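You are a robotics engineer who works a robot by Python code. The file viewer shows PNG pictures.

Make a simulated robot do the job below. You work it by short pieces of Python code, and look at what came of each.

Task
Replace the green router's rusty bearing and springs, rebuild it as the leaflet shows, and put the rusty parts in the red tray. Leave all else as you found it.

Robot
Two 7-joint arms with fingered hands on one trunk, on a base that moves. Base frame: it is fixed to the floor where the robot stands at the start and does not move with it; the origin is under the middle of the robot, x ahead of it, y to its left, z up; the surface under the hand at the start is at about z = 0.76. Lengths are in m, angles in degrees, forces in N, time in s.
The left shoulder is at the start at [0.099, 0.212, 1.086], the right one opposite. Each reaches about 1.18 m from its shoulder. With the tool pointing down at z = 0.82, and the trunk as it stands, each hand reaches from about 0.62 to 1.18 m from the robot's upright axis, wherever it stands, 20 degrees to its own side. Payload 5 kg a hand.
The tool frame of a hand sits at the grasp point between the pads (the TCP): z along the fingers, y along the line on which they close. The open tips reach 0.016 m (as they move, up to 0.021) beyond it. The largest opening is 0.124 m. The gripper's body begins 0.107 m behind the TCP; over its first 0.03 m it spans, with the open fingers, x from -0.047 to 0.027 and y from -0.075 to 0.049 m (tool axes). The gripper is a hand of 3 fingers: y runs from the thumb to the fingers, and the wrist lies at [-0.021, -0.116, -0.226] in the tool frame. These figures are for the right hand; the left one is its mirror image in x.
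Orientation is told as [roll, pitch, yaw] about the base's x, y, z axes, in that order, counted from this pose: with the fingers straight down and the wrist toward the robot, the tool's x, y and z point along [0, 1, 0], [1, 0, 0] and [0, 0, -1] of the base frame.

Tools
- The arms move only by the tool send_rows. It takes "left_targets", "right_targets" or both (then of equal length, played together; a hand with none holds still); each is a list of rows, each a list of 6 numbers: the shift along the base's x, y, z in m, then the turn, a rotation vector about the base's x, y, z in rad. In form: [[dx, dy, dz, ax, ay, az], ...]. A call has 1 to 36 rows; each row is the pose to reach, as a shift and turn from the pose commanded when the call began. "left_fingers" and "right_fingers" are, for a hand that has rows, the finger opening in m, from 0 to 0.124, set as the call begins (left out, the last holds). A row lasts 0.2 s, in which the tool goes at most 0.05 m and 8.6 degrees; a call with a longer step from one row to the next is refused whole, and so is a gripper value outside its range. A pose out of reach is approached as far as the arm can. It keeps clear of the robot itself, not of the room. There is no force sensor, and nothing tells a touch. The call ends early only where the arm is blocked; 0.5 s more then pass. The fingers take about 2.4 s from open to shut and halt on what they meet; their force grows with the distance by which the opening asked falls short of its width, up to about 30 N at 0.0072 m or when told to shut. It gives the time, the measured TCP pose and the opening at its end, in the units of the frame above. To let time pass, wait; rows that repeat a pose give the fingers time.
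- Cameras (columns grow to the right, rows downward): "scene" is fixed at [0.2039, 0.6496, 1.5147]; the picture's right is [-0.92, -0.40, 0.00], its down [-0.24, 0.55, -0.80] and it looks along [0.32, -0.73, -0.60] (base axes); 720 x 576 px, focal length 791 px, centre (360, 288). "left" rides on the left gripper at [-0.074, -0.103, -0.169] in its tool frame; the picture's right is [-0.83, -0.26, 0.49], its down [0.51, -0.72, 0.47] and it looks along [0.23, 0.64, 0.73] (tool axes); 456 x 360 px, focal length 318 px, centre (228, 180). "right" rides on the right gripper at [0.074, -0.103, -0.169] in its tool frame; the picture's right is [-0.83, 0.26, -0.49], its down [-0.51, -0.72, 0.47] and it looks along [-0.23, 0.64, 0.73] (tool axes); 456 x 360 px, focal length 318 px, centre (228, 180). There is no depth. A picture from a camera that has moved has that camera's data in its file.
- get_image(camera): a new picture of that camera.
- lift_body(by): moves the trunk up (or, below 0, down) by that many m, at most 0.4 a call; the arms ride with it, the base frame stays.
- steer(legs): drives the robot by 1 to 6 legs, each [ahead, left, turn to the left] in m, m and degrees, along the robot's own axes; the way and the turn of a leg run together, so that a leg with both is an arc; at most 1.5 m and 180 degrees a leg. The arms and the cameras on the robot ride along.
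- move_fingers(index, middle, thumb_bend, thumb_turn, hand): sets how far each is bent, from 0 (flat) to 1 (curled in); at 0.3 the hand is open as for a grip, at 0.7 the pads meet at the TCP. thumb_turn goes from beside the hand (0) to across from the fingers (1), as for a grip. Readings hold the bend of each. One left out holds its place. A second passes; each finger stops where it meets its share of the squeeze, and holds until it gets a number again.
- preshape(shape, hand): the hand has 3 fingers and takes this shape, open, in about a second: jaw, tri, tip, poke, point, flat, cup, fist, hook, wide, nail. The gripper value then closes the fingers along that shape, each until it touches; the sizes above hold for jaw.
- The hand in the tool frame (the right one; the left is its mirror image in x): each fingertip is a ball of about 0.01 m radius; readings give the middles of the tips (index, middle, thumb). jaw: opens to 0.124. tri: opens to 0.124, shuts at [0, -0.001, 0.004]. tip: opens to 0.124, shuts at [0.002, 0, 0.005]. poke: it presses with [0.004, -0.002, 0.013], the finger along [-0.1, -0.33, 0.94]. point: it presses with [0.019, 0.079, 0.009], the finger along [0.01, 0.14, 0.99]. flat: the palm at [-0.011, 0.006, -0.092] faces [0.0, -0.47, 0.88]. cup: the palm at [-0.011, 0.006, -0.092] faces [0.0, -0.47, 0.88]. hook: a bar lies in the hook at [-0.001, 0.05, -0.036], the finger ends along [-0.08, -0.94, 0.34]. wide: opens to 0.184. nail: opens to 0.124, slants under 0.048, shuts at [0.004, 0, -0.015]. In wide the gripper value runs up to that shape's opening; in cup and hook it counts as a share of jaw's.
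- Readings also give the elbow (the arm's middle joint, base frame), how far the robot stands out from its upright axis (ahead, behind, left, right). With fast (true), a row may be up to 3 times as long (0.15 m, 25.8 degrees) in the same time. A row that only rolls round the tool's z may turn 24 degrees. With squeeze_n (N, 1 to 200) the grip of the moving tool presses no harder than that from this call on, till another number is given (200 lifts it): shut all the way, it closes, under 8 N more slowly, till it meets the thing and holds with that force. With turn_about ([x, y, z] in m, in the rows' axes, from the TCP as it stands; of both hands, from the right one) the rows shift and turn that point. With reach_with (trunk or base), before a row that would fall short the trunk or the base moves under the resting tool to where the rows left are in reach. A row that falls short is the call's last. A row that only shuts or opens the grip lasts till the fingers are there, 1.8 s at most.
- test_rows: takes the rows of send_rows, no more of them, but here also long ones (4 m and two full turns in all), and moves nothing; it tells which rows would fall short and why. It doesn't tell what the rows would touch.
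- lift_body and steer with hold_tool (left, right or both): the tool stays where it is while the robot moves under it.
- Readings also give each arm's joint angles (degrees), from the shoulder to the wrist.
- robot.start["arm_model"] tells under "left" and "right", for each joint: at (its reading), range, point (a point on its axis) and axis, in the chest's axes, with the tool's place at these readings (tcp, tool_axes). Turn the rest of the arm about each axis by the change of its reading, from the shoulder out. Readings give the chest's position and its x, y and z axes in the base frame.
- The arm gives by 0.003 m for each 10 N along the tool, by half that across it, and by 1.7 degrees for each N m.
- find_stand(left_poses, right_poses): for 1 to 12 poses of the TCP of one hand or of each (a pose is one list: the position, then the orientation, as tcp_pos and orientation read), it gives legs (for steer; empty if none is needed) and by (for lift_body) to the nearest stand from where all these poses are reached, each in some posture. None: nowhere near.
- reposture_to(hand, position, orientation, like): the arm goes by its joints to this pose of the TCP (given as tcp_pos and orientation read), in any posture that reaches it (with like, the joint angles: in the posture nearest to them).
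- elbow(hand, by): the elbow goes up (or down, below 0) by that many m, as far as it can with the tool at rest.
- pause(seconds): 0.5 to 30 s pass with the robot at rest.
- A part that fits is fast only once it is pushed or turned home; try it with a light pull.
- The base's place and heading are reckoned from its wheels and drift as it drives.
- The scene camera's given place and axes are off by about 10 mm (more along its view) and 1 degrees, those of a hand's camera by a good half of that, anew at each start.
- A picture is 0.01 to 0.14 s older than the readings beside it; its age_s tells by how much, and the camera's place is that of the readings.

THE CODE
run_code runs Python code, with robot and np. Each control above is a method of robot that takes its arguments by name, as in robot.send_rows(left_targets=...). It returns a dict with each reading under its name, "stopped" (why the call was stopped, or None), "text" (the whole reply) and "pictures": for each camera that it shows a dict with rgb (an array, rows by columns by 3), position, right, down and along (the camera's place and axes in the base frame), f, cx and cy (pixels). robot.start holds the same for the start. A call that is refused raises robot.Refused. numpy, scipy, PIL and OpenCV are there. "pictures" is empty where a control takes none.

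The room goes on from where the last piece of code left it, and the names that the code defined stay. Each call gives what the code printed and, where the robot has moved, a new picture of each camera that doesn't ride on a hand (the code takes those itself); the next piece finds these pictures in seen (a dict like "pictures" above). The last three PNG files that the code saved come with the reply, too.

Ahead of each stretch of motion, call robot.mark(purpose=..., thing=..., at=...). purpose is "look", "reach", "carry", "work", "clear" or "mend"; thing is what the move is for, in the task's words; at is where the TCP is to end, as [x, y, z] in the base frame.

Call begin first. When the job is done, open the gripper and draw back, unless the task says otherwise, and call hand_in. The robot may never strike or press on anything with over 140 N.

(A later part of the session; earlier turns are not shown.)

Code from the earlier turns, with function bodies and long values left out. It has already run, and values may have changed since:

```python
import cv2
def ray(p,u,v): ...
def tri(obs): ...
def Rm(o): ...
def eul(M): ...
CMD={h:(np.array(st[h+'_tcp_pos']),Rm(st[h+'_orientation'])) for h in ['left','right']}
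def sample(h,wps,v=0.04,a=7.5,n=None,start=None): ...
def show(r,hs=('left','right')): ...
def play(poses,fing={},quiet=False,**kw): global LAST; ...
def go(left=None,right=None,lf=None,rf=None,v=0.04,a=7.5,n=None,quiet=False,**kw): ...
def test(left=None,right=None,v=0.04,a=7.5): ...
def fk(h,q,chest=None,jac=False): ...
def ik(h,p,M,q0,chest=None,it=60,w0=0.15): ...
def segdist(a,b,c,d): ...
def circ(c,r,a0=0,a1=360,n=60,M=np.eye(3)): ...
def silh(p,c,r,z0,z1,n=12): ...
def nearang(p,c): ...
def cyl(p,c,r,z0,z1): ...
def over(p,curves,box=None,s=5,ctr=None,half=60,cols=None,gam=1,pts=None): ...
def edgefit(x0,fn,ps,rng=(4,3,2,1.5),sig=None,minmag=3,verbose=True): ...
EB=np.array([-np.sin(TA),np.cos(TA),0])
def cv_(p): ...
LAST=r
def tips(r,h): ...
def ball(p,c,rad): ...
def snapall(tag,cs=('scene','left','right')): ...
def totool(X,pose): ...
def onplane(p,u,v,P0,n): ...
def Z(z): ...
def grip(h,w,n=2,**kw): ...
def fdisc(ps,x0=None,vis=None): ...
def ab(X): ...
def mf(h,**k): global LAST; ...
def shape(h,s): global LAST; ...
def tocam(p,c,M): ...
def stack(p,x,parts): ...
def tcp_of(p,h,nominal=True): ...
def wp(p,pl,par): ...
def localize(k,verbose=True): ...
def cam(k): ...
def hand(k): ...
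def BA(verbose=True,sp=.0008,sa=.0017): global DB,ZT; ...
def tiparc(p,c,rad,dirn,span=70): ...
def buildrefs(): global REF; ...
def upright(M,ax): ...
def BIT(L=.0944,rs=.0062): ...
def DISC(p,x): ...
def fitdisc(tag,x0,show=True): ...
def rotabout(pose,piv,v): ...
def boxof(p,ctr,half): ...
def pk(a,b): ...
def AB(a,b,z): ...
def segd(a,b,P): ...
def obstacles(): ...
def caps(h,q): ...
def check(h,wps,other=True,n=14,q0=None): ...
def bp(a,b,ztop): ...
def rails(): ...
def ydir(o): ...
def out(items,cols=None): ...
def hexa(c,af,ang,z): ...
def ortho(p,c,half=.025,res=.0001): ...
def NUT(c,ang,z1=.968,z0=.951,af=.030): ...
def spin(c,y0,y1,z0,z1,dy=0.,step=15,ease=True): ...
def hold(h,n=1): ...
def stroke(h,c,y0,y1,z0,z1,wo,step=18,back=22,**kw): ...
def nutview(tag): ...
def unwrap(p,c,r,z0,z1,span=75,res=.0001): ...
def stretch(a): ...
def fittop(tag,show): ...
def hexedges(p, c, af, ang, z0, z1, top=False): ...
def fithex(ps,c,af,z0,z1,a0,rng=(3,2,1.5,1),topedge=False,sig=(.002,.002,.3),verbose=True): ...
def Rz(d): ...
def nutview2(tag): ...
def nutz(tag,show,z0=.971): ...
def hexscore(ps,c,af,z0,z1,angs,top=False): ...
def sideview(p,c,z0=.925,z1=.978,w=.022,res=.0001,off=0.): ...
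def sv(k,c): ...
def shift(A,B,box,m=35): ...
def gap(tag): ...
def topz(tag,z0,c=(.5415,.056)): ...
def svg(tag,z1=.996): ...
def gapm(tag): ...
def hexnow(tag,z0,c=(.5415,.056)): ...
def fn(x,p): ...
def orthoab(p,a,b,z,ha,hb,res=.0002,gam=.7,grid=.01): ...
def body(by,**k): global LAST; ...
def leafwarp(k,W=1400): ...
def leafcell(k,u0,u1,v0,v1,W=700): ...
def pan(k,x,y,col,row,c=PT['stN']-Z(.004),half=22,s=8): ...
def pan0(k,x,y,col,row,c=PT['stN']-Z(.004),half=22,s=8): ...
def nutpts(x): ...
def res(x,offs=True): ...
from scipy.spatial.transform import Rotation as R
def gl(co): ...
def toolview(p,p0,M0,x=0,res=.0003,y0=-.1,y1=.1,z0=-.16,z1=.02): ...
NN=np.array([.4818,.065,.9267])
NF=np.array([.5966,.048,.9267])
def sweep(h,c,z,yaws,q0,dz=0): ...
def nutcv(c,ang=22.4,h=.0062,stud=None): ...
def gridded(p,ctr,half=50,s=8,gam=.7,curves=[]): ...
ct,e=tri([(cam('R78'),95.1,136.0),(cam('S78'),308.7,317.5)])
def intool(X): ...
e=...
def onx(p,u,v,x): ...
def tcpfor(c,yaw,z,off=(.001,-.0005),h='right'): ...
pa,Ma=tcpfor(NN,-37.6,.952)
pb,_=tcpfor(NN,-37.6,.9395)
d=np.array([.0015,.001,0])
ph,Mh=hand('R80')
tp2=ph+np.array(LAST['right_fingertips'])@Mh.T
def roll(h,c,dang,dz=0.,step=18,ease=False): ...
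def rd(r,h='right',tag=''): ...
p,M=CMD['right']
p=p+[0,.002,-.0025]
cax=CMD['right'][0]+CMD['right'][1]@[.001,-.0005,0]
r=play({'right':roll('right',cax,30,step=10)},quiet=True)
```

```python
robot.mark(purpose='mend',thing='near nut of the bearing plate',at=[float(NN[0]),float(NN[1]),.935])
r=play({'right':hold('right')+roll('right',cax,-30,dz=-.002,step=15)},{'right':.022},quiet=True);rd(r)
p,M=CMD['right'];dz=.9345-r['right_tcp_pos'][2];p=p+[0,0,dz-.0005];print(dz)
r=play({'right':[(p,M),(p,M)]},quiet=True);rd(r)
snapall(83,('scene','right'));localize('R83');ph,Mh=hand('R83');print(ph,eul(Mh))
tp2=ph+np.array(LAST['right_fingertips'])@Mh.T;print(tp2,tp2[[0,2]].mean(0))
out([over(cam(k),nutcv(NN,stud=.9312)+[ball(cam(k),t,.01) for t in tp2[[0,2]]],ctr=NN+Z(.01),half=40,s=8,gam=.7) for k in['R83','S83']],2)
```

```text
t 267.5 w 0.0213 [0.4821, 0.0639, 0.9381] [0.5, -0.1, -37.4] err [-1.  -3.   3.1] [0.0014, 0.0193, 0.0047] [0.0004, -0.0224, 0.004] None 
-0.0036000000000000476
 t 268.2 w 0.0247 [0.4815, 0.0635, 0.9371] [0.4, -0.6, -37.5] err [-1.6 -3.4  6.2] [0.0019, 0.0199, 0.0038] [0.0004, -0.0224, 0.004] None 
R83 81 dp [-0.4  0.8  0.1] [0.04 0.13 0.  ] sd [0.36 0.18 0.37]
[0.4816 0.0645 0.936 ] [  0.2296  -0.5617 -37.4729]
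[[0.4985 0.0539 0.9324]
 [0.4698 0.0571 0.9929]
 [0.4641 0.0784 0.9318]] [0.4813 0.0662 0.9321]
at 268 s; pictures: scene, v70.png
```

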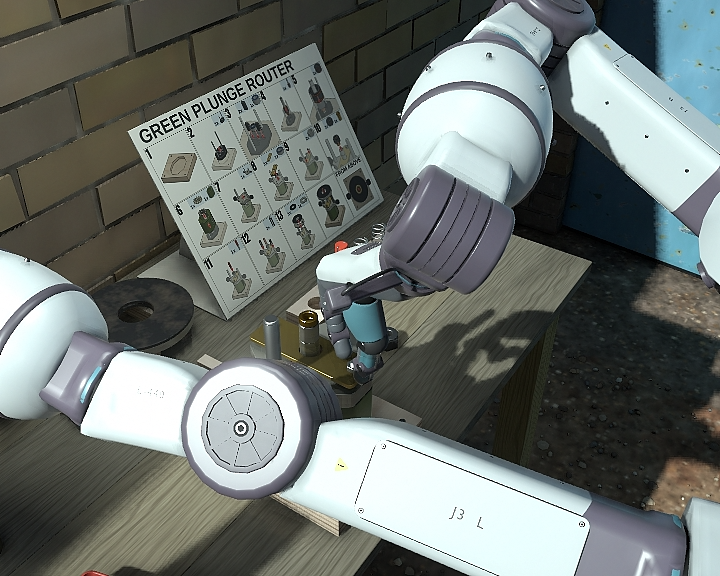

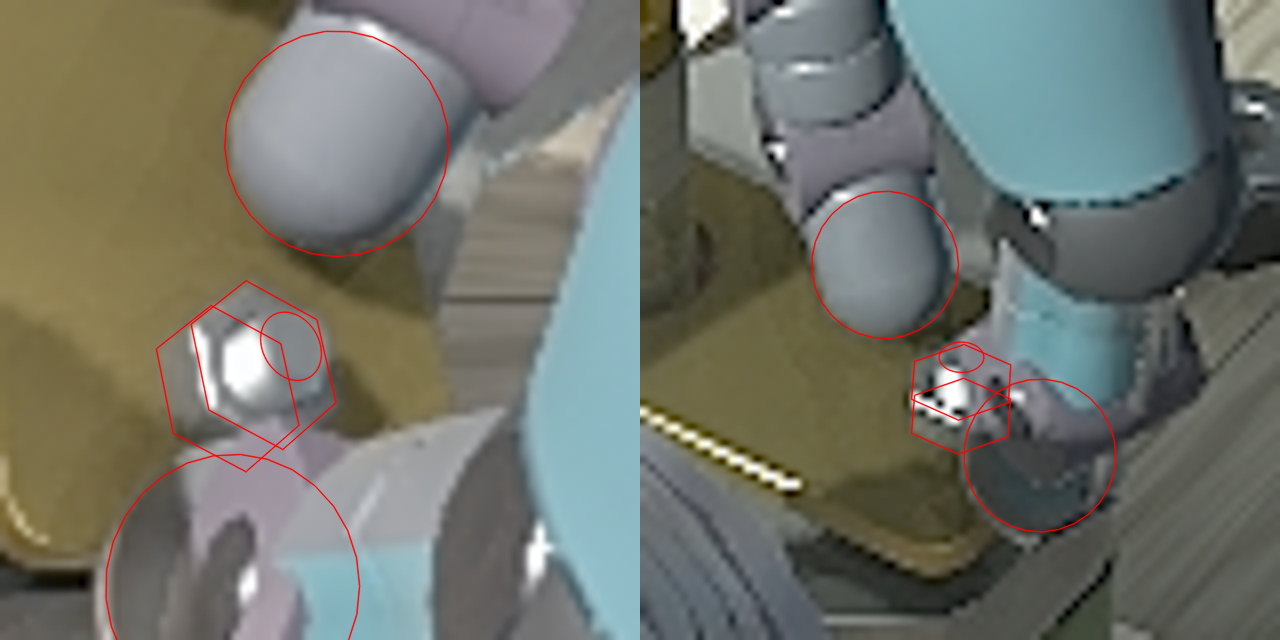

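```python
q=np.array(LAST['right_joint angles'])
qf=np.array([141,35,-72,127,80,-82,54.])
for dz in(0,.1):
    print('trunk +',dz)
    sweep('right',NN,.918,[40,62,82,102,122,142],qf,dz)
    sweep('right',NF,.918,[22,62,82,102,122,142],qf,dz)
print(LAST['left_joint angles'])
```

```text
trunk + 0
right 40 0.0 [138.  34. -71. 127.  78. -83.  54.] {'cols': (0.023, 'hand')}
right 62 0.0 [132.  35. -66. 123.  87. -77.  28.] {'cols': (0.02, 'hand')}
right 82 0.0 [129.  34. -63. 118.  98. -76.   4.] {'cols': (0.022, 'hand')}
right 102 0.0 [128.  31. -62. 112. 109. -80. -19.] {'cols': (0.027, 'hand')}
right 122 0.0 [129.  28. -65. 106. 119. -86. -39.] {'cols': (0.033, 'hand')}
right 142 0.0 [134.  25. -70. 101. 129. -92. -59.] {'cols': (0.036, 'hand')}
right 22 0.0 [139.  32. -76. 115.  71. -86.  60.] {'cols': (0.038, 'hand')}
right 62 0.0 [131.  34. -67. 108.  89. -76.  13.] {}
right 82 0.0 [129.  32. -64. 102. 100. -78. -11.] {'cols': (0.037, 'hand')}
right 102 0.0 [130.  29. -65.  95. 111. -83. -33.] {'cols': (0.03, 'hand')}
right 122 0.0 [133.  26. -70.  88. 122. -90. -54.] {'cols': (0.024, 'hand')}
right 142 0.0 [139.  22. -79.  82. 131. -97. -75.] {'cols': (0.02, 'hand')}
trunk + 0.1
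right 40 0.0 [132.  36. -79. 131.  67. -78.  57.] {'cols': (0.023, 'hand')}
right 62 0.0 [127.  38. -74. 127.  78. -70.  29.] {'cols': (0.02, 'hand')}
right 82 0.0 [124.  37. -71. 122.  91. -68.   2.] {'cols': (0.022, 'hand')}
right 102 0.0 [122.  34. -69. 116. 103. -73. -22.] {'cols': (0.027, 'hand')}
right 122 0.0 [123.  31. -69. 110. 113. -81. -43.] {'cols': (0.033, 'hand')}
right 142 0.0 [127.  27. -74. 104. 122. -87. -63.] {'cols': (0.036, 'hand')}
right 22 0.0 [133.  34. -82. 119.  62. -80.  64.] {'cols': (0.038, 'hand')}
right 62 0.0 [127.  37. -75. 112.  83. -67.  13.] {}
right 82 0.0 [124.  35. -71. 105.  96. -70. -13.] {'cols': (0.037, 'hand')}
right 102 0.0 [123.  31. -69.  98. 106. -77. -36.] {'cols': (0.03, 'hand')}
right 122 0.0 [126.  27. -72.  91. 116. -85. -57.] {'cols': (0.024, 'hand')}
right 142 0.0 [132.  24. -81.  85. 126. -92. -77.] {'cols': (0.02, 'hand')}
[132.3, 5.8, -43.0, 11.6, 81.2, -101.5, -90.5]
at 268 s; pictures: none, as the robot has not moved
```

```python
def jpath(h,q0,q1,n=12):
    O=obstacles();oh='left' if h=='right' else 'right';oc=caps(oh,LAST[oh+'_joint angles'])
    for s in np.linspace(0,1,n):
        q=q0+(q1-q0)*s;p,M=fk(h,q);cs=caps(h,q)+[('fing',p+M@[0,.04,-.09],p+M@[0,.02,0],.025),('th',p+M@[0,-.045,-.1],p+M@[0,-.02,0],.02)]
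        cl={k:round(min(segd(a,b,P).min()-r for _,a,b,r in cs),3) for k,P in O.items()};cl['other']=round(min(segdist(a,b,c_,d_)-r-r2 for _,a,b,r in cs for _,c_,d_,r2 in oc),3)
        print(p.round(3),M[:,2].round(2),{k:float(v) for k,v in cl.items() if v<.1})
pS=np.array([.47,.02,1.05]);qS,e=ik('right',pS,Rm([0,0,-5]),LAST['right_joint angles'],w0=.03);print(qS.round(),e)
pE=np.array([.478,.04,1.05]);qE,e=ik('right',pE,Rm([0,0,82.4]),[129,34,-63,118,98,-76,4],w0=.03);print(qE.round(),e)
jpath('right',qS,qE)
```

```text
[160.  30. -75. 122. -91. 106. -86.] 6.938893903907228e-18
[138.  33. -56. 111. 108. -85.   3.] 2.7194799110210365e-16
[0.47 0.02 1.05] [-0. -0. -1.] {'cols': 0.04}
[0.394 0.097 1.044] [-0.35  0.3  -0.89] {'other': 0.058}
[0.318 0.158 1.091] [-0.64  0.54 -0.54] {'other': 0.077}
[0.275 0.198 1.182] [-0.74  0.67 -0.05] {}
[0.286 0.214 1.286] [-0.56  0.71  0.43] {}
[0.35  0.211 1.367] [-0.15  0.67  0.72] {}
[0.446 0.197 1.396] [0.34 0.6  0.72] {}
[0.539 0.178 1.365] [0.74 0.52 0.43] {}
[0.597 0.157 1.287] [ 0.9   0.44 -0.05] {}
[0.602 0.131 1.188] [ 0.77  0.34 -0.54] {}
[0.555 0.094 1.101] [ 0.42  0.2  -0.88] {'cols': 0.082, 'other': 0.057}
[0.478 0.04  1.05 ] [ 0. -0. -1.] {'cols': 0.055, 'other': 0.08}
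at 268 s; pictures: none, as the robot has not moved
```

```python
robot.mark(purpose='mend',thing='near nut of the bearing plate',at=[.478,.05,1.0])
p,M=CMD['right']
pS=np.array([.49,-.04,1.085])
r=go(right=[(p+Z(.02),M,.02),(p+[-.004,-.005,.075],Rm([0,0,-30])),(pS,[0,-14,10])],a=8)
pE=np.array([.485,.0,1.085]);ME=Rm([0,-8,80]);qE,e=ik('right',pE,ME,[129,34,-63,118,98,-76,4],w0=.03);print(qE.round(),e)
try:
    r=robot.reposture_to(hand='right',position=[float(x) for x in pE],orientation=[float(x) for x in eul(ME)],like=[float(x) for x in qE]);LAST=r;CMD['right']=(pE,ME);show(r);print(r['text'][:600])
except robot.Refused as ex: print('refused',ex)
```

```text
t 270.6 stopped: None
right [0.487, -0.0447, 1.0832] [-0.4, -14.0, 10.1] w 0.0215 q [158.1, 43.5, -70.2, 129.7, -101.2, 95.3, -104.7] err [-3.  -4.7 -1.8]
[135.  38. -50. 112. 110. -82.   2.] 3.9968440695332976e-16
t 277.3 stopped: None
left [0.8873, 0.1331, 0.8129] [-0.2, -0.2, -99.6] w 0.0239 q [132.5, 5.6, -43.2, 11.0, 81.4, -101.4, -90.8] err [-0.1 -0.4  0.8]
right [0.4843, 0.0002, 1.0843] [0.1, -8.0, 80.0] w 0.0215 q [145.8, 43.1, -63.9, 111.7, 117.0, -73.0, -2.5] err [-0.7  0.2 -0.7]
clock: 277.3
left_tcp_pos: [0.8873, 0.1331, 0.8129]
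left_orientation: [-0.2, -0.2, -99.6]
left_gripper_width: 0.0239
left_shape: nail
left_bend: [0.72, 0.93, 0.5, 1.0]
left_fingertips: [[-0.0051, 0.0223, -0.014], [0.0138, -0.003, -0.0576], [-0.0028, -0.023, -0.0166]]
left_joint angles: [132.5, 5.6, -43.2, 11.0, 81.4, -101.4, -90.8]
left_elbow: [0.4862, 0.2357, 0.9969]
right_tcp_pos: [0.4843, 0.0002, 1.0843]
right_orientation: [0.1, -8.0, 80.0]
right_gripper_width: 0.0215
right_shape: tip
right_bend: [0.61, 0.93, 0.62, 1.0]
right_fingertips: [[0.0023, 0.0205, 0.0056], [-0.0128, -0.0043, -0.057]
at 277 s; pictures: scene
```

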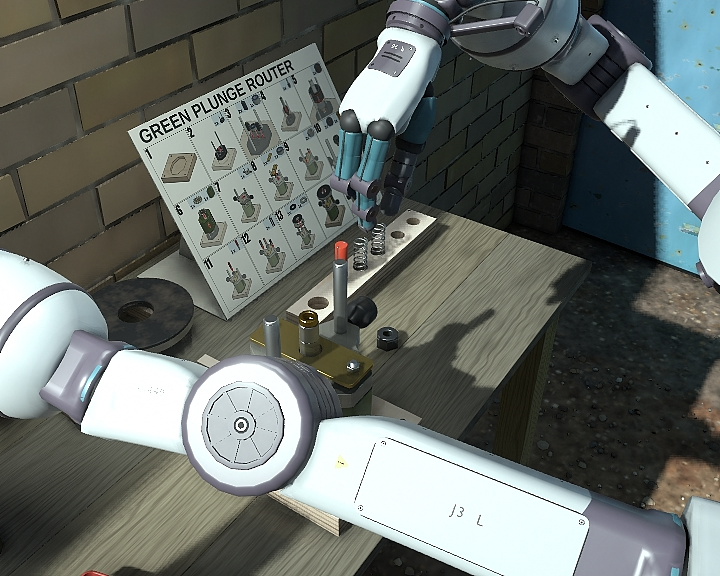

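```python
robot.mark(purpose='reach',thing='near nut of the bearing plate',at=[float(NN[0]),float(NN[1]),.92])
shape('right','nail')
OFFN=(.004,-.0004)
pa,Ma=tcpfor(NN,82.4,1.0,OFFN);pb,_=tcpfor(NN,82.4,.934,OFFN)
r=go(right=[(pa+[0,-.006,0],Ma,.018),(pb+Z(.015),Ma,.02),(pb,Ma,.008)],rf=.024);rd(r)
snapall(84,('scene','right'));localize('R84');ph,Mh=hand('R84');print(ph,eul(Mh),'want',pb)
tp2=ph+np.array(LAST['right_fingertips'])@Mh.T;print(tp2,tp2[[0,2]].mean(0))
out([over(cam(k),nutcv(NN,stud=.9312)+[ball(cam(k),t,.01) for t in tp2[[0,2]]],ctr=NN+Z(.01),half=50,s=7,gam=.7) for k in['R84','S84']]+[cam('R84')['rgb']],2)
```

```text
right nail 0.1105 [[0.0005, 0.07, 0.0029], [-0.0128, -0.0043, -0.057], [-0.0006, -0.0721, 0.0026]]
t 281.3 stopped: None
right [0.4858, 0.0639, 0.933] [-0.1, 0.1, 82.1] w 0.025 q [139.4, 36.7, -73.4, 116.9, 104.6, -68.8, 1.0] err [-0. -1. -1.]
 t 281.3 w 0.025 [0.4858, 0.0639, 0.933] [-0.1, 0.1, 82.1] err [-0. -1. -1.] [0.0052, 0.0211, -0.0147] [0.0032, -0.023, -0.0171] None 
R84 no matches
[0.4867 0.0637 0.9324] [ 0.0043  0.0267 82.1748] want [0.4858 0.0649 0.934 ]
[[0.4844 0.0853 0.9471]
 [0.4986 0.0585 0.9885]
 [0.4804 0.0413 0.9496]] [0.4824 0.0633 0.9483]
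at 281 s; pictures: scene, v71.png
```

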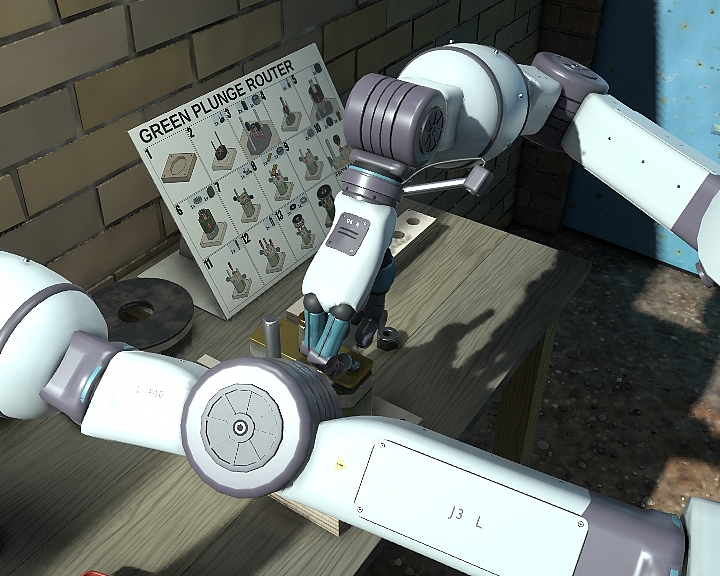

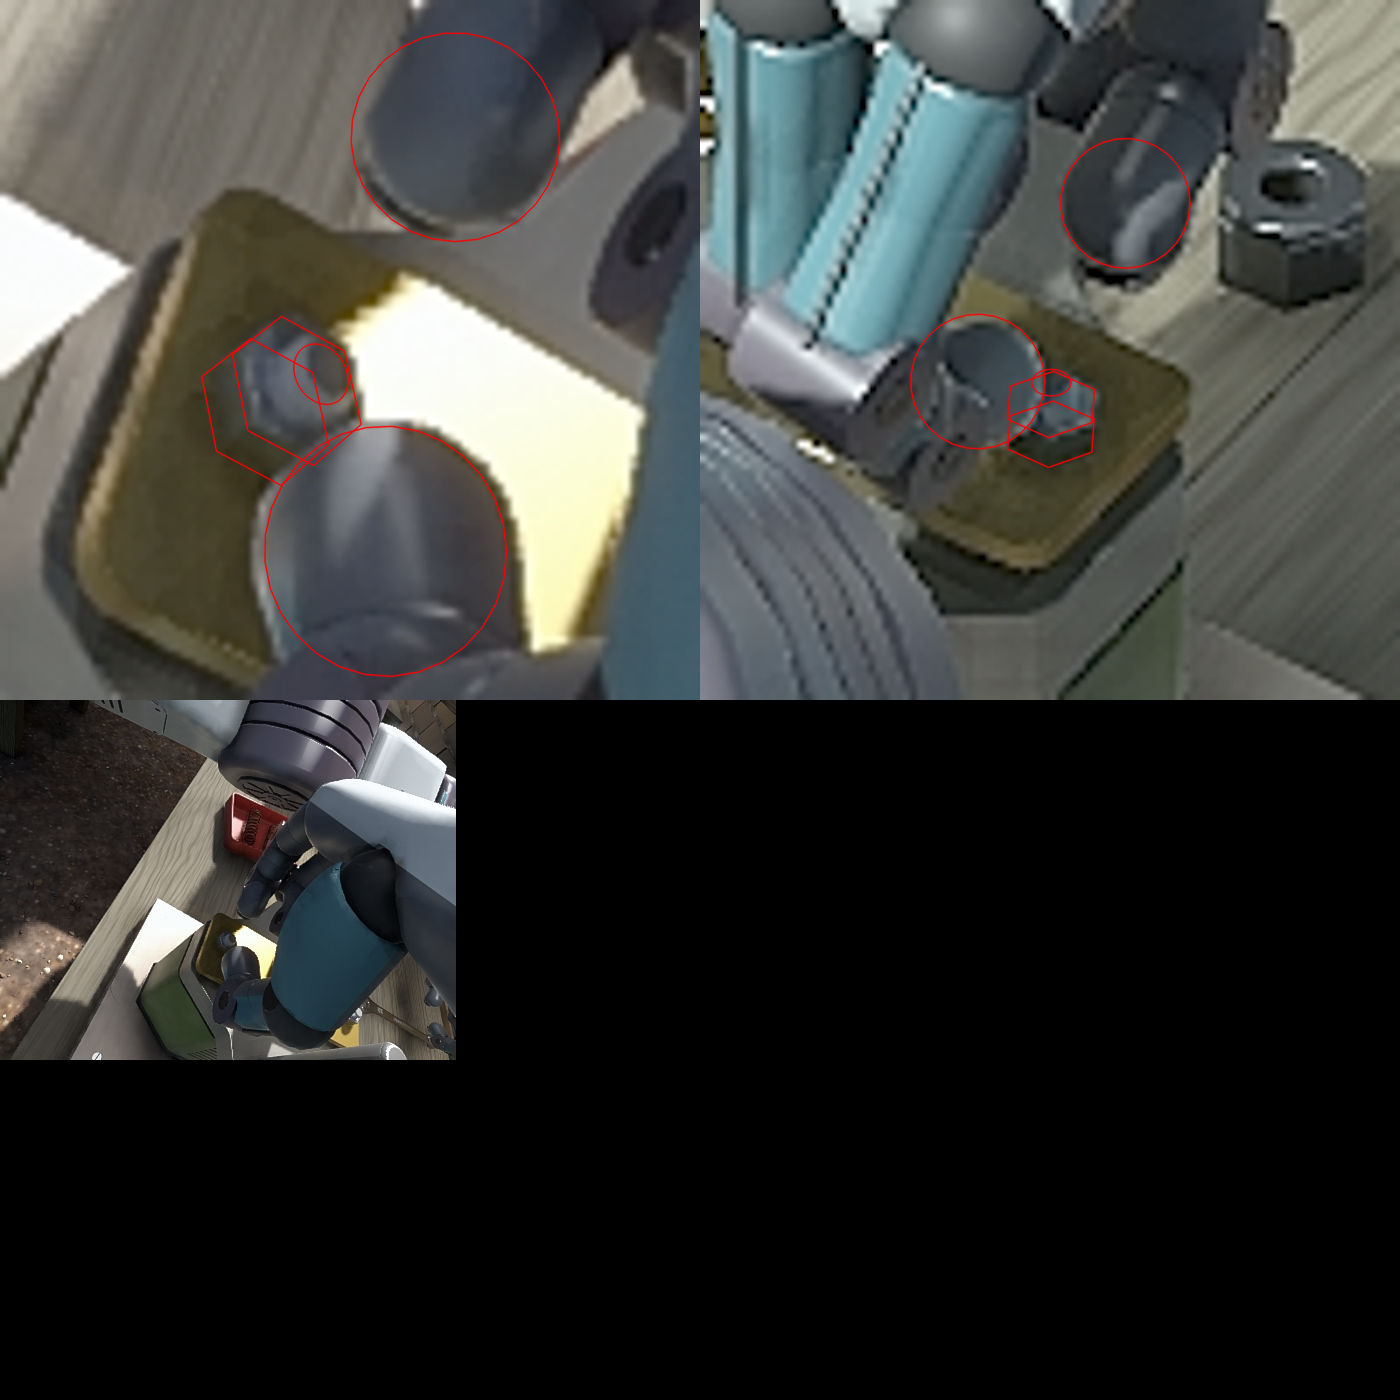

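```python
p,M=CMD['right'];p=p+[-.0005,.0015,0]
r=go(right=[(np.r_[p[:2],.924],M,.005),(np.r_[p[:2],.9185],M,.003)],quiet=True);rd(r)
robot.mark(purpose='work',thing='near nut of the bearing plate',at=[float(x) for x in CMD['right'][0]])
r=play({'right':hold('right',1)},{'right':0.},quiet=True,squeeze_n=25);rd(r)
snapall(85,('scene','right'))
out([over(cam(k),[],ctr=NN+Z(.005),half=40,s=8,gam=.6) for k in['R85','S85']],2)
```

```text
t 282.6 w 0.025 [0.4853, 0.0666, 0.9195] [-0.1, 0.1, 82.2] err [-0.   0.2  1. ] [0.0052, 0.0211, -0.0147] [0.0032, -0.023, -0.0171] None 
 t 284.3 w 0.0064 [0.4861, 0.0658, 0.9191] [-0.1, 0.1, 82.1] err [ 0.8 -0.6  0.6] [0.0061, 0.0121, -0.0145] [0.0033, -0.0153, -0.0154] None
at 284 s; pictures: scene, v72.png
```

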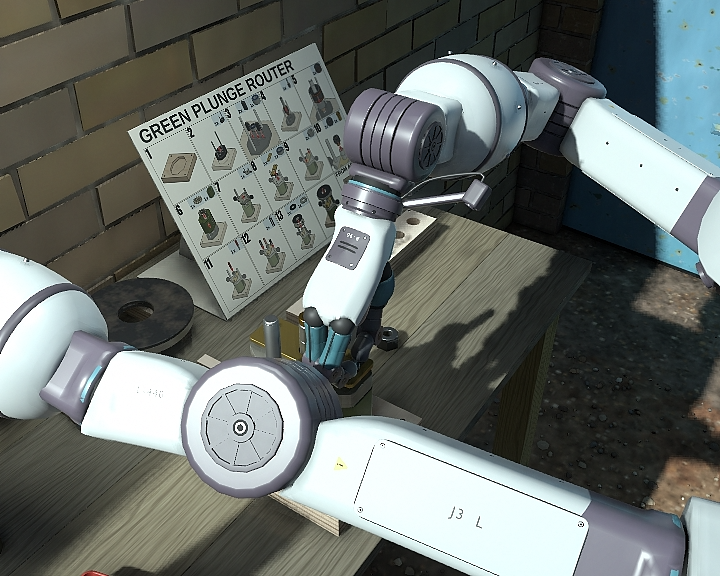

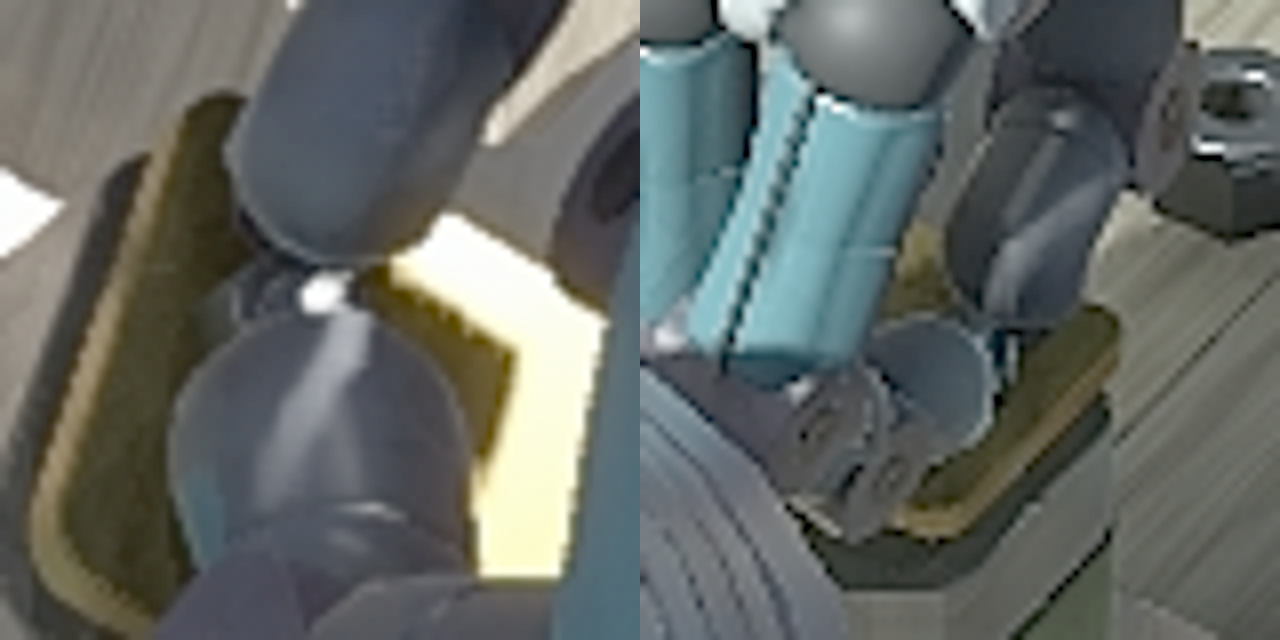

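```python
cax=CMD['right'][0]+CMD['right'][1]@[.0042,-.001,0]
r=play({'right':roll('right',cax,30,step=10)},quiet=True);rd(r)
snapall(86,('scene','right'))
def toolcrop(k,half=30,s=10,gam=.45,z=-.004):
    p=cam(k);ph,Mh=hand(k);return over(p,[],ctr=ph+Mh@[.004,0,z],half=half,s=s,gam=gam)
out([toolcrop('R85'),toolcrop('R86')]+[over(cam(k),[],ctr=NN+Z(.005),half=30,s=10,gam=.5) for k in['S85','S86']],2)
```

```text
t 285.5 w 0.0049 [0.4838, 0.0672, 0.9207] [0.0, -0.1, 112.2] err [-0.7 -1.3  2.2] [0.0061, 0.0121, -0.0145] [0.0033, -0.0153, -0.0154] None
at 286 s; pictures: scene, v73.png
```

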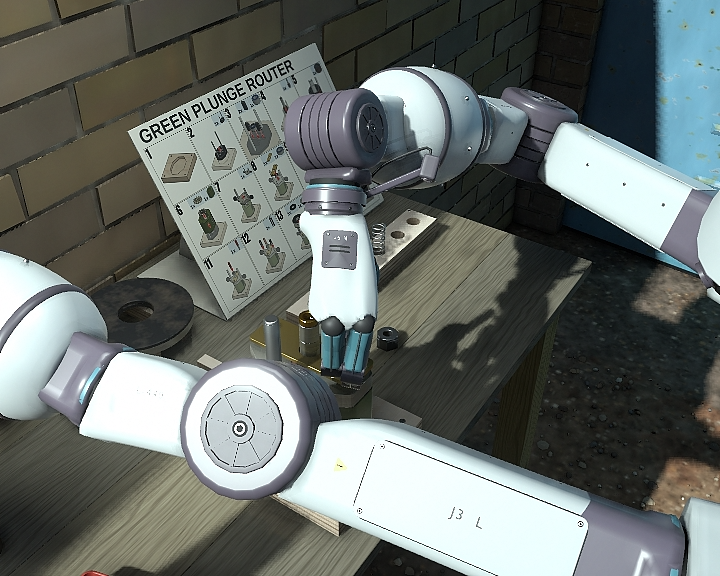

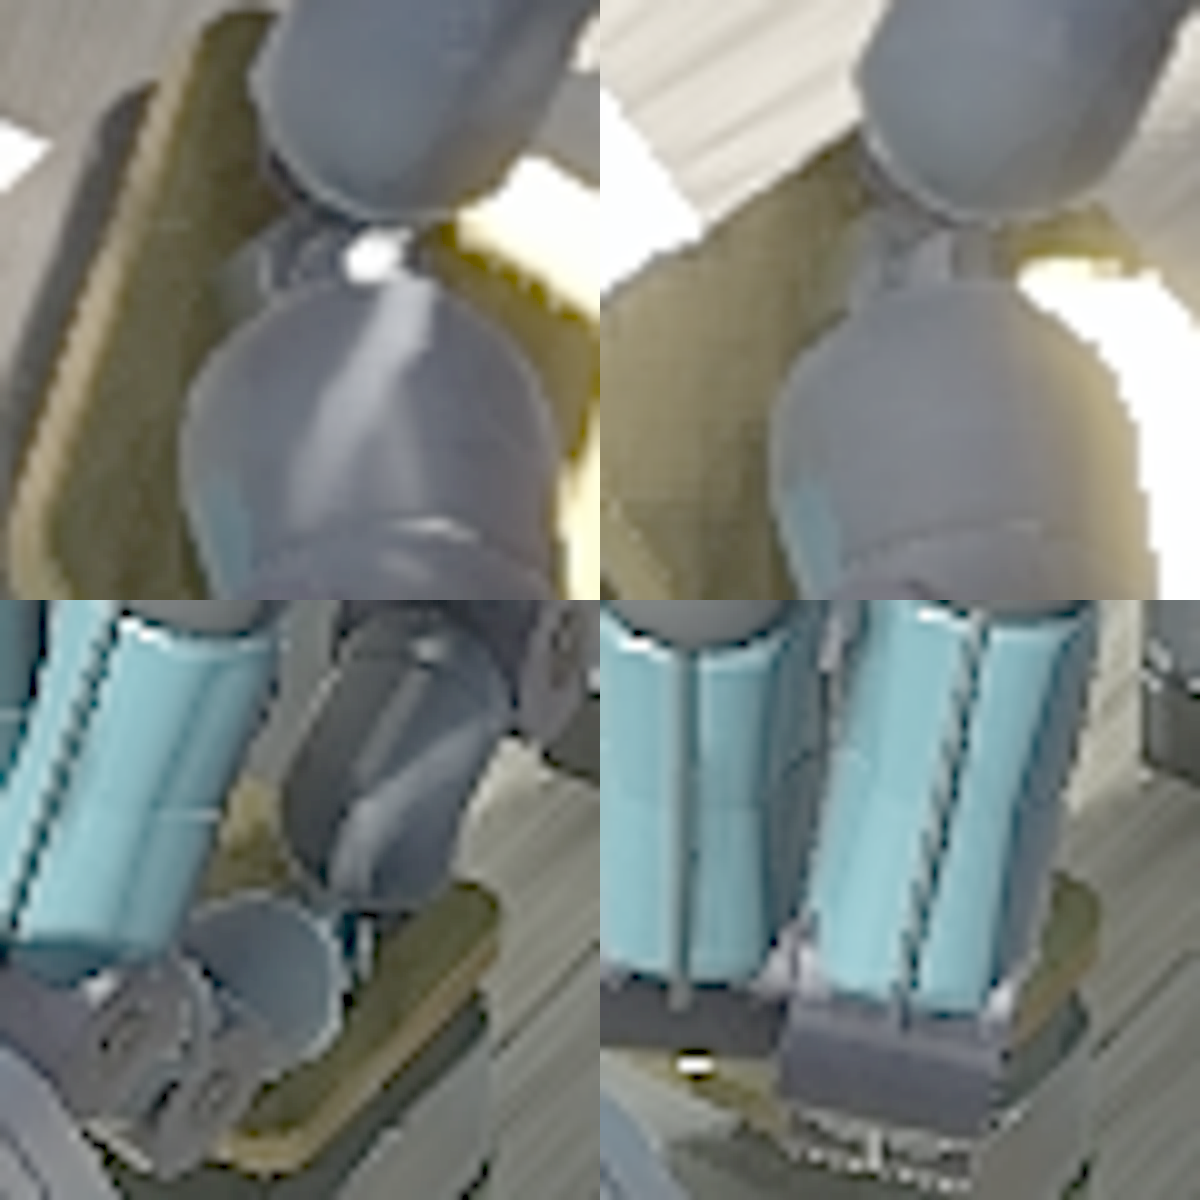

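```python
robot.mark(purpose='clear',thing='near nut of the bearing plate',at=[.5,-.1,1.02])
p,M=CMD['right']
WR2=(np.array([.49,-.075,1.03]),Rm([0,-20,65]))
check('right',[(p+Z(.03),M),(p+[-.012,-.01,.09],Rm([0,0,100])),WR2])
r=play({'right':hold('right',1)+sample('right',[(p+Z(.02),M,.015),(p+[-.012,-.01,.09],Rm([0,0,100])),WR2])},{'right':.024},quiet=True);rd(r)
snapall(87,('scene','right'));localize('R87')
out([over(cam(k),nutcv(NN,stud=.9312),ctr=NN,half=25,s=8,gam=.6) for k in['R87','S87']]+[cv2.resize(cam('R87')['rgb'],None,fx=1.6,fy=1.6)],3)
print(robot.start['chest position'],robot.start['chest axes'],LAST['chest position'],LAST['chest axes'])
for a_,lean in[(.848,0),(.848,10),(.848,15),(.86,15)]:
    Mg=R.from_rotvec(-EB*np.radians(lean)).as_matrix()@Rm([0,0,-99.6]);pg=AB(a_,.29,.757)
    try:
        f=robot.find_stand(left_poses=[[float(x) for x in np.r_[pg,eul(Mg)]]]);print(a_,lean,Mg[:,2].round(2),f['text'])
    except robot.Refused as ex: print(ex)
```

```text
right ikerr 0.0 [127.  57. -49. 126. 103. -64.   8.] {'cols': (0.03, 'hand'), 'body': (0.064, 'hand'), 'other': (0.028, 'hand')}
 t 289.2 w 0.0248 [0.4894, -0.0738, 1.0313] [0.1, -20.1, 64.8] err [-0.6  1.2  1.3] [0.0055, 0.0216, -0.0158] [0.004, -0.0225, -0.0166] None 
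R87 8 dp [-0.  -0.  -0.1] [-0.08  0.02  0.06] sd [0.69 0.61 0.67]
[0.082, 0.001, 1.0974] [[0.8074, 0.0, -0.59], [0.0, 1.0, 0.0], [0.59, 0.0, 0.8074]] [-0.0083, 0.0014, 0.9824] [[0.7427, -0.0003, -0.6697], [0.0002, 1.0, -0.0001], [0.6697, -0.0001, 0.7427]]
0.848 0 [ 0.  0. -1.] legs: [[0.225, 0.0, 0.0]]
by: 0.0
0.848 10 [ 0.17 -0.03 -0.98] legs: [[0.15, 0.0, 0.0]]
by: 0.0
0.848 15 [ 0.25 -0.05 -0.97] legs: [[0.15, 0.0, 0.0]]
by: 0.0
0.86 15 [ 0.25 -0.05 -0.97] legs: [[0.15, 0.0, 0.0]]
by: 0.0
at 289 s; pictures: scene
```

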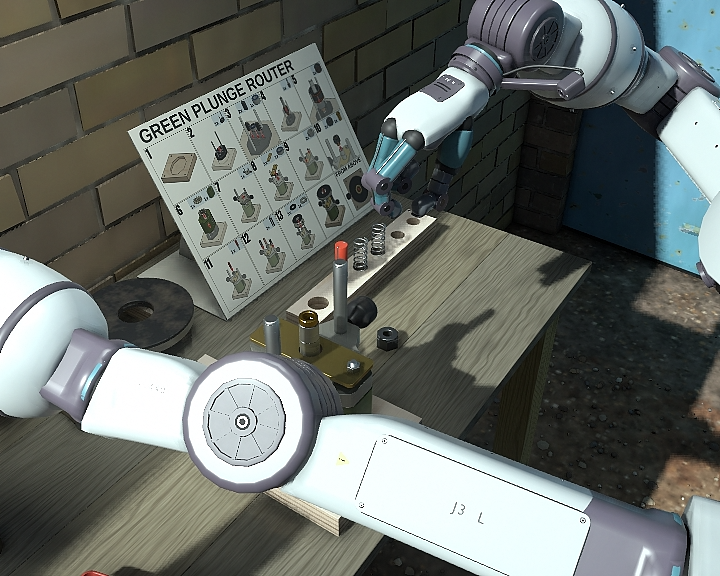

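```python
show(LAST)
def Msp(lean,yaw=-99.6):
    M=Rm([0,0,yaw]);return R.from_rotvec(M[:,1]*np.radians(lean)).as_matrix()@M
for a_,lean in[(.848,0),(.848,10),(.848,15),(.848,20),(.86,15),(.86,20)]:
    Mg=Msp(lean);pg=AB(a_,.29,.757)
    q,e=ik('left',pg,Mg,LAST['left_joint angles'],w0=.02)
    print('---',a_,lean,Mg[:,2].round(2),q.round(),round(e,4))
    test(left=[(pg+Z(.05),Mg),(pg,Mg)])
out([over(cam(k),nutcv(NN,stud=.9312),ctr=NN,half=25,s=8,gam=.6) for k in['R87','S87']]+[cv2.resize(cam('R87')['rgb'],None,fx=1.6,fy=1.6)],3)
```

```text
t 289.2 stopped: None
left [0.8873, 0.1334, 0.813] [-0.2, -0.3, -99.6] w 0.0239 q [132.7, 5.5, -44.0, 10.5, 82.1, -101.3, -91.1] err [-0.1 -0.1  0.9]
right [0.4894, -0.0738, 1.0313] [0.1, -20.1, 64.8] w 0.0248 q [137.8, 61.2, -62.7, 125.7, 107.5, -57.1, 5.7] err [-0.6  1.2  1.3]
--- 0.848 0 [ 0.  0. -1.] [128.   8. -52.  17.  90. -98. -90.] 0.0
every row is in reach
left fingertips at the last pose, as now bent (base frame): [[0.876, 0.113, 0.772], [0.898, 0.136, 0.815], [0.885, 0.157, 0.774]]
--- 0.848 10 [ 0.17 -0.03 -0.98] [118.  18. -45.  43.  86. -92. -83.] 0.0
every row is in reach
left fingertips at the last pose, as now bent (base frame): [[0.873, 0.113, 0.771], [0.888, 0.137, 0.816], [0.882, 0.157, 0.773]]
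--- 0.848 15 [ 0.26 -0.04 -0.97] [115.  19. -41.  51.  83. -90. -82.] 0.0
every row is in reach
left fingertips at the last pose, as now bent (base frame): [[0.872, 0.114, 0.77], [0.883, 0.138, 0.816], [0.881, 0.158, 0.773]]
--- 0.848 20 [ 0.34 -0.06 -0.94] [111.  20. -37.  57.  79. -88. -83.] 0.0
every row is in reach
left fingertips at the last pose, as now bent (base frame): [[0.871, 0.114, 0.769], [0.878, 0.139, 0.816], [0.88, 0.158, 0.772]]
--- 0.86 15 [ 0.26 -0.04 -0.97] [116.  18. -41.  46.  82. -89. -84.] 0.0
every row is in reach
left fingertips at the last pose, as now bent (base frame): [[0.884, 0.111, 0.77], [0.894, 0.136, 0.816], [0.893, 0.156, 0.773]]
--- 0.86 20 [ 0.34 -0.06 -0.94] [112.  19. -37.  53.  79. -87. -84.] 0.0
every row is in reach
left fingertips at the last pose, as now bent (base frame): [[0.883, 0.112, 0.769], [0.889, 0.137, 0.816], [0.892, 0.156, 0.772]]
at 289 s; pictures: scene
```

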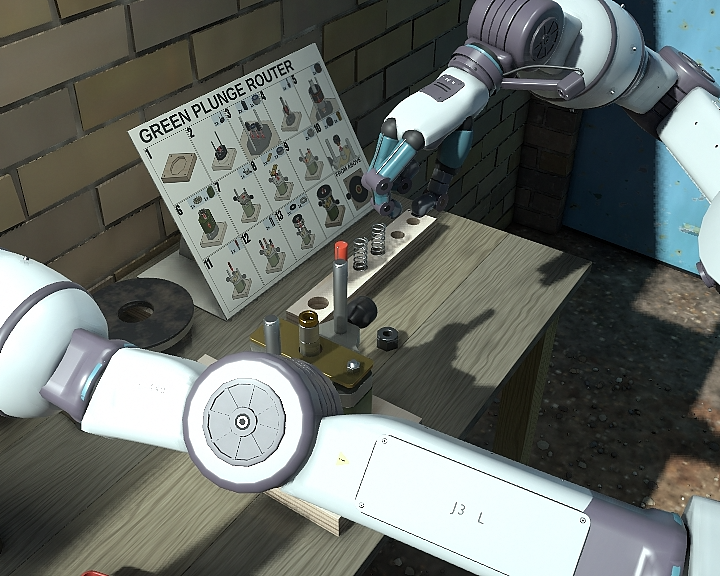

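```python
import glob,os
print(sorted(glob.glob('v7*.png')),os.getcwd())
for lean in(5,10,15):
    Mg=Msp(lean);pg=AB(.852,.29,.757)
    check('left',[(pg+Z(.025),Mg),(pg,Mg)])
out([over(cam(k),nutcv(NN,stud=.9312),ctr=NN,half=25,s=8,gam=.6) for k in['R87','S87']]+[cv2.resize(cam('R87')['rgb'],None,fx=1.6,fy=1.6)],3)
```

```text
['v7.png', 'v70.png', 'v71.png', 'v72.png', 'v73.png', 'v74.png', 'v75.png'] /workdir/runs/start0
left ikerr 0.0 [127.  16. -65.  31. 104. -90. -86.] {'cols': (0.045, 'fore'), 'body': (0.027, 'fore'), 'wall': (0.062, 'wrist'), 'table': (0.047, 'hand')}
left ikerr 0.0 [124.  20. -62.  42. 101. -86. -84.] {'cols': (0.053, 'fore'), 'body': (0.028, 'fore'), 'wall': (0.063, 'wrist'), 'table': (0.046, 'hand')}
left ikerr 0.0 [121.  23. -58.  49.  97. -82. -83.] {'cols': (0.058, 'fore'), 'body': (0.028, 'fore'), 'wall': (0.064, 'wrist'), 'table': (0.046, 'hand')}
at 289 s; pictures: none, as the robot has not moved
```

View /workdir/runs/start0/v75.png

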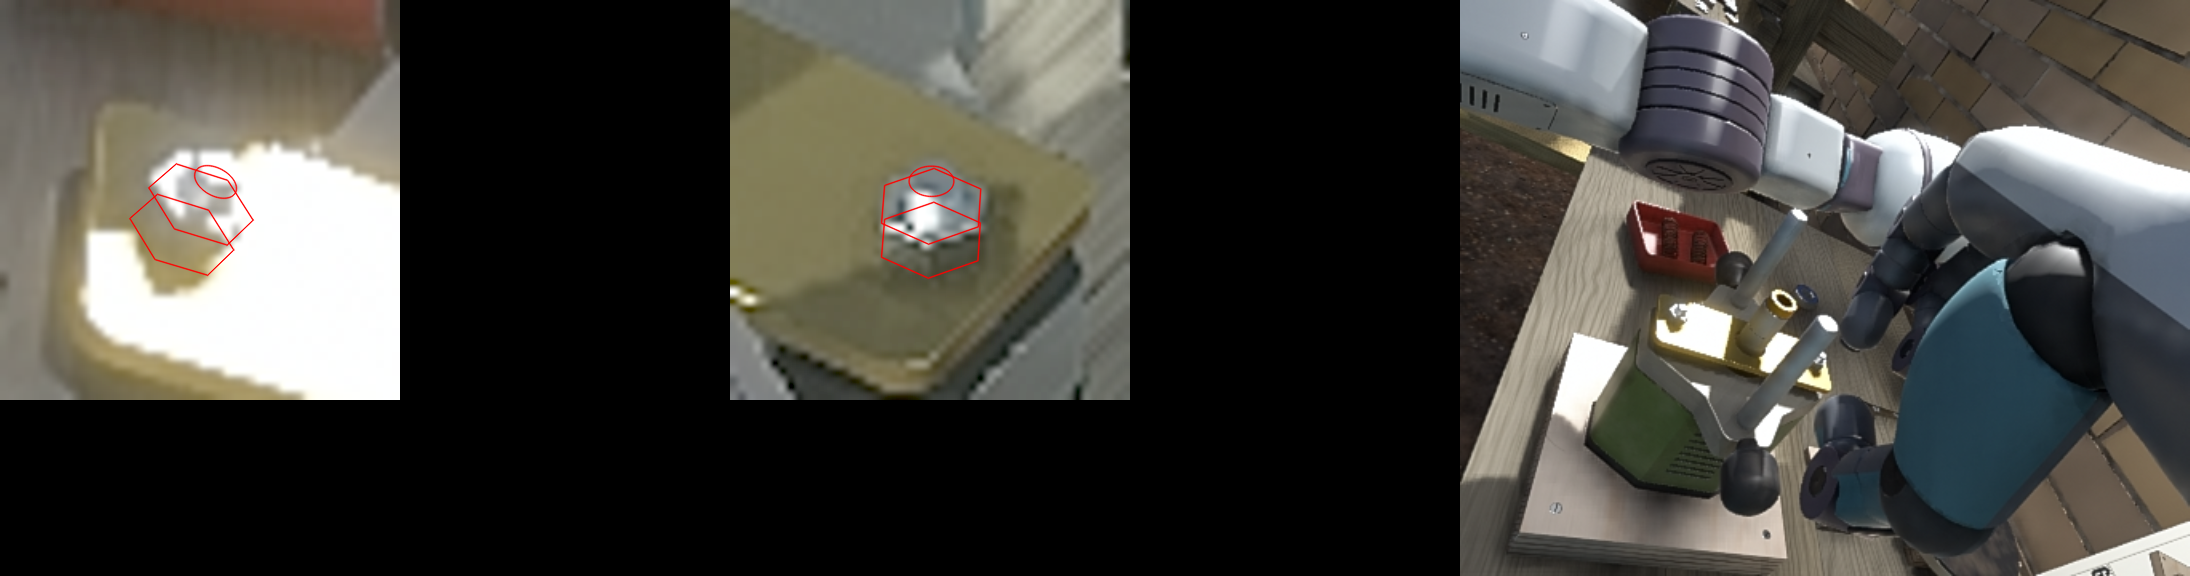

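```python
MS=Msp(8);PO=np.array([-.004,-.0004,-.015])
gS=AB(.852,.2899,.761+.0135)      # where the middle between the tips is to be, nails on the table
pg=gS-MS@PO;print(pg)
robot.mark(purpose='reach',thing='spanner',at=[float(x) for x in pg])
r=go(left=[(pg+Z(.03),MS,.015),(pg+Z(.012),MS,.008)],a=4,quiet=True);rd(r,'left');print(r['left_joint angles'],r['left_elbow'])
snapall(88);localize('L88');ph,Mh=hand('L88');print(ph,eul(Mh),'want',pg+Z(.012))
tp2=ph+np.array(LAST['left_fingertips'])@Mh.T;print([ab(t) for t in tp2],tp2[:,2])
sl=[np.array([AB(.80,.2893+s*.00625,.7645),AB(.91,.2905+s*.00625,.7645)]) for s in(1,-1)]
out([over(cam('L88'),sl+[ball(cam('L88'),t,.01) for t in tp2[[0,2]]],box=(0,0,456,360),s=3,gam=.7)])
out([cam('S88')['rgb'],cv2.resize(cam('R88')['rgb'],None,fx=1.6,fy=1.6)],2)
```

```text
[0.896  0.1315 0.7602]
 t 291.6 w 0.0239 [0.8951, 0.1319, 0.7756] [8.1, 0.2, -99.7] err [-0.9  0.4  3.4] [-0.0051, 0.0223, -0.014] [-0.0028, -0.023, -0.0166] None 
[120.4, 13.1, -37.9, 36.0, 78.6, -96.3, -84.6] [0.4752, 0.3005, 0.9045]
L88 no matches
[0.894  0.1334 0.7738] [  7.9111   0.1788 -99.4933] want [0.896  0.1315 0.7722]
[array([0.8491, 0.2686, 0.7869]), array([0.8615, 0.294 , 0.8327]), array([0.8504, 0.314 , 0.7899])] [0.7869 0.8327 0.7899]
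at 292 s; pictures: scene, v77.png, v78.png
```

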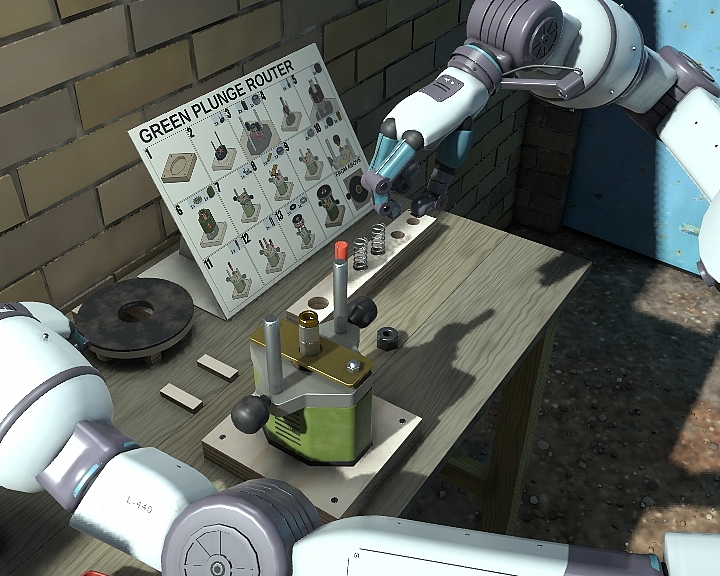

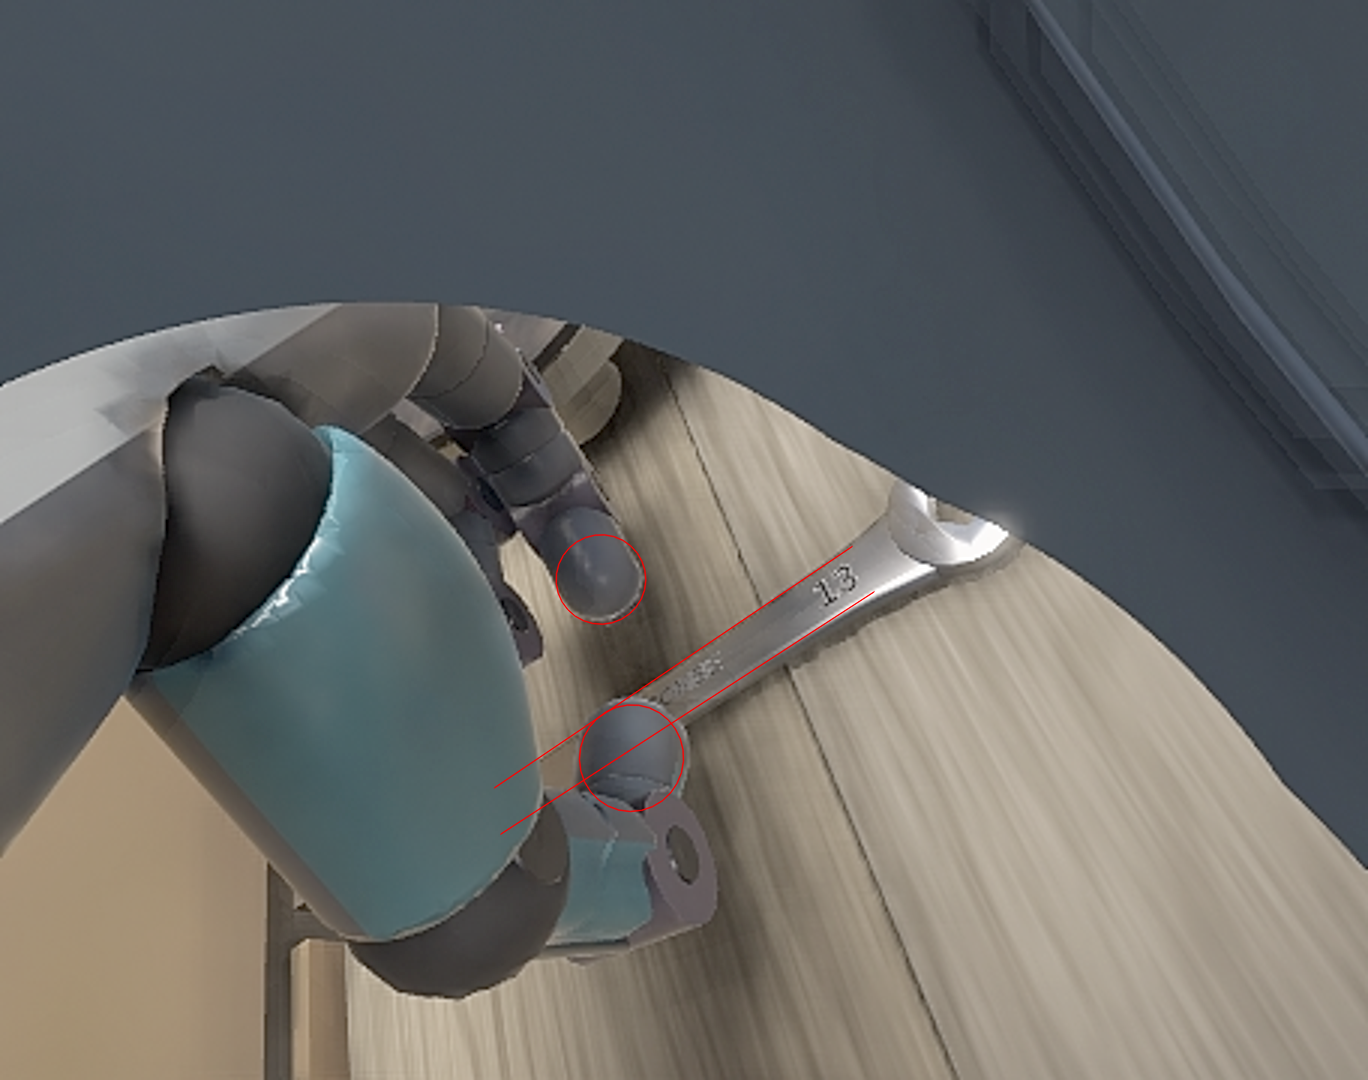

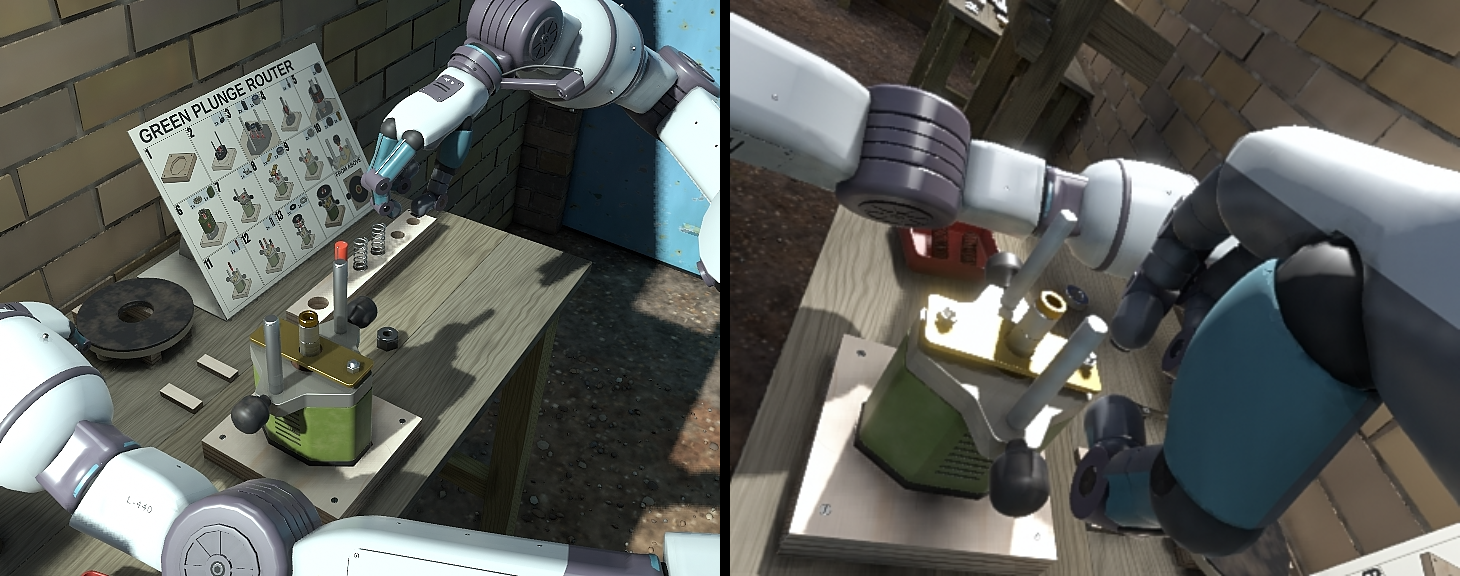

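```python
p,M=CMD['left']
r=go(left=[(p-Z(.010),M,.005),(p-Z(.0155),M,.003)],quiet=True);rd(r,'left');print(r['left_joint angles'],r['left_elbow'])
snapall(89,('left',));ph,Mh=hand('L89');print(ph,eul(Mh))
tp2=ph+np.array(LAST['left_fingertips'])@Mh.T;print([ab(t) for t in tp2],tp2[:,2])
out([over(cam('L89'),sl+[ball(cam('L89'),t,.01) for t in tp2[[0,2]]],box=(140,130,370,300),s=6,gam=.7)])
```

```text
t 293.1 w 0.024 [0.8942, 0.1322, 0.7572] [8.1, 0.2, -99.7] err [-1.8  0.7  0.5] [-0.0051, 0.0223, -0.014] [-0.0028, -0.023, -0.0166] None 
[119.0, 13.3, -37.8, 36.7, 78.3, -95.6, -85.0] [0.4737, 0.3027, 0.8912]
[0.894  0.133  0.7564] [  7.9607   0.2392 -99.5133]
[array([0.8492, 0.2682, 0.7695]), array([0.8615, 0.2935, 0.8154]), array([0.8505, 0.3136, 0.7726])] [0.7695 0.8154 0.7726]
at 293 s; pictures: scene, v79.png
```

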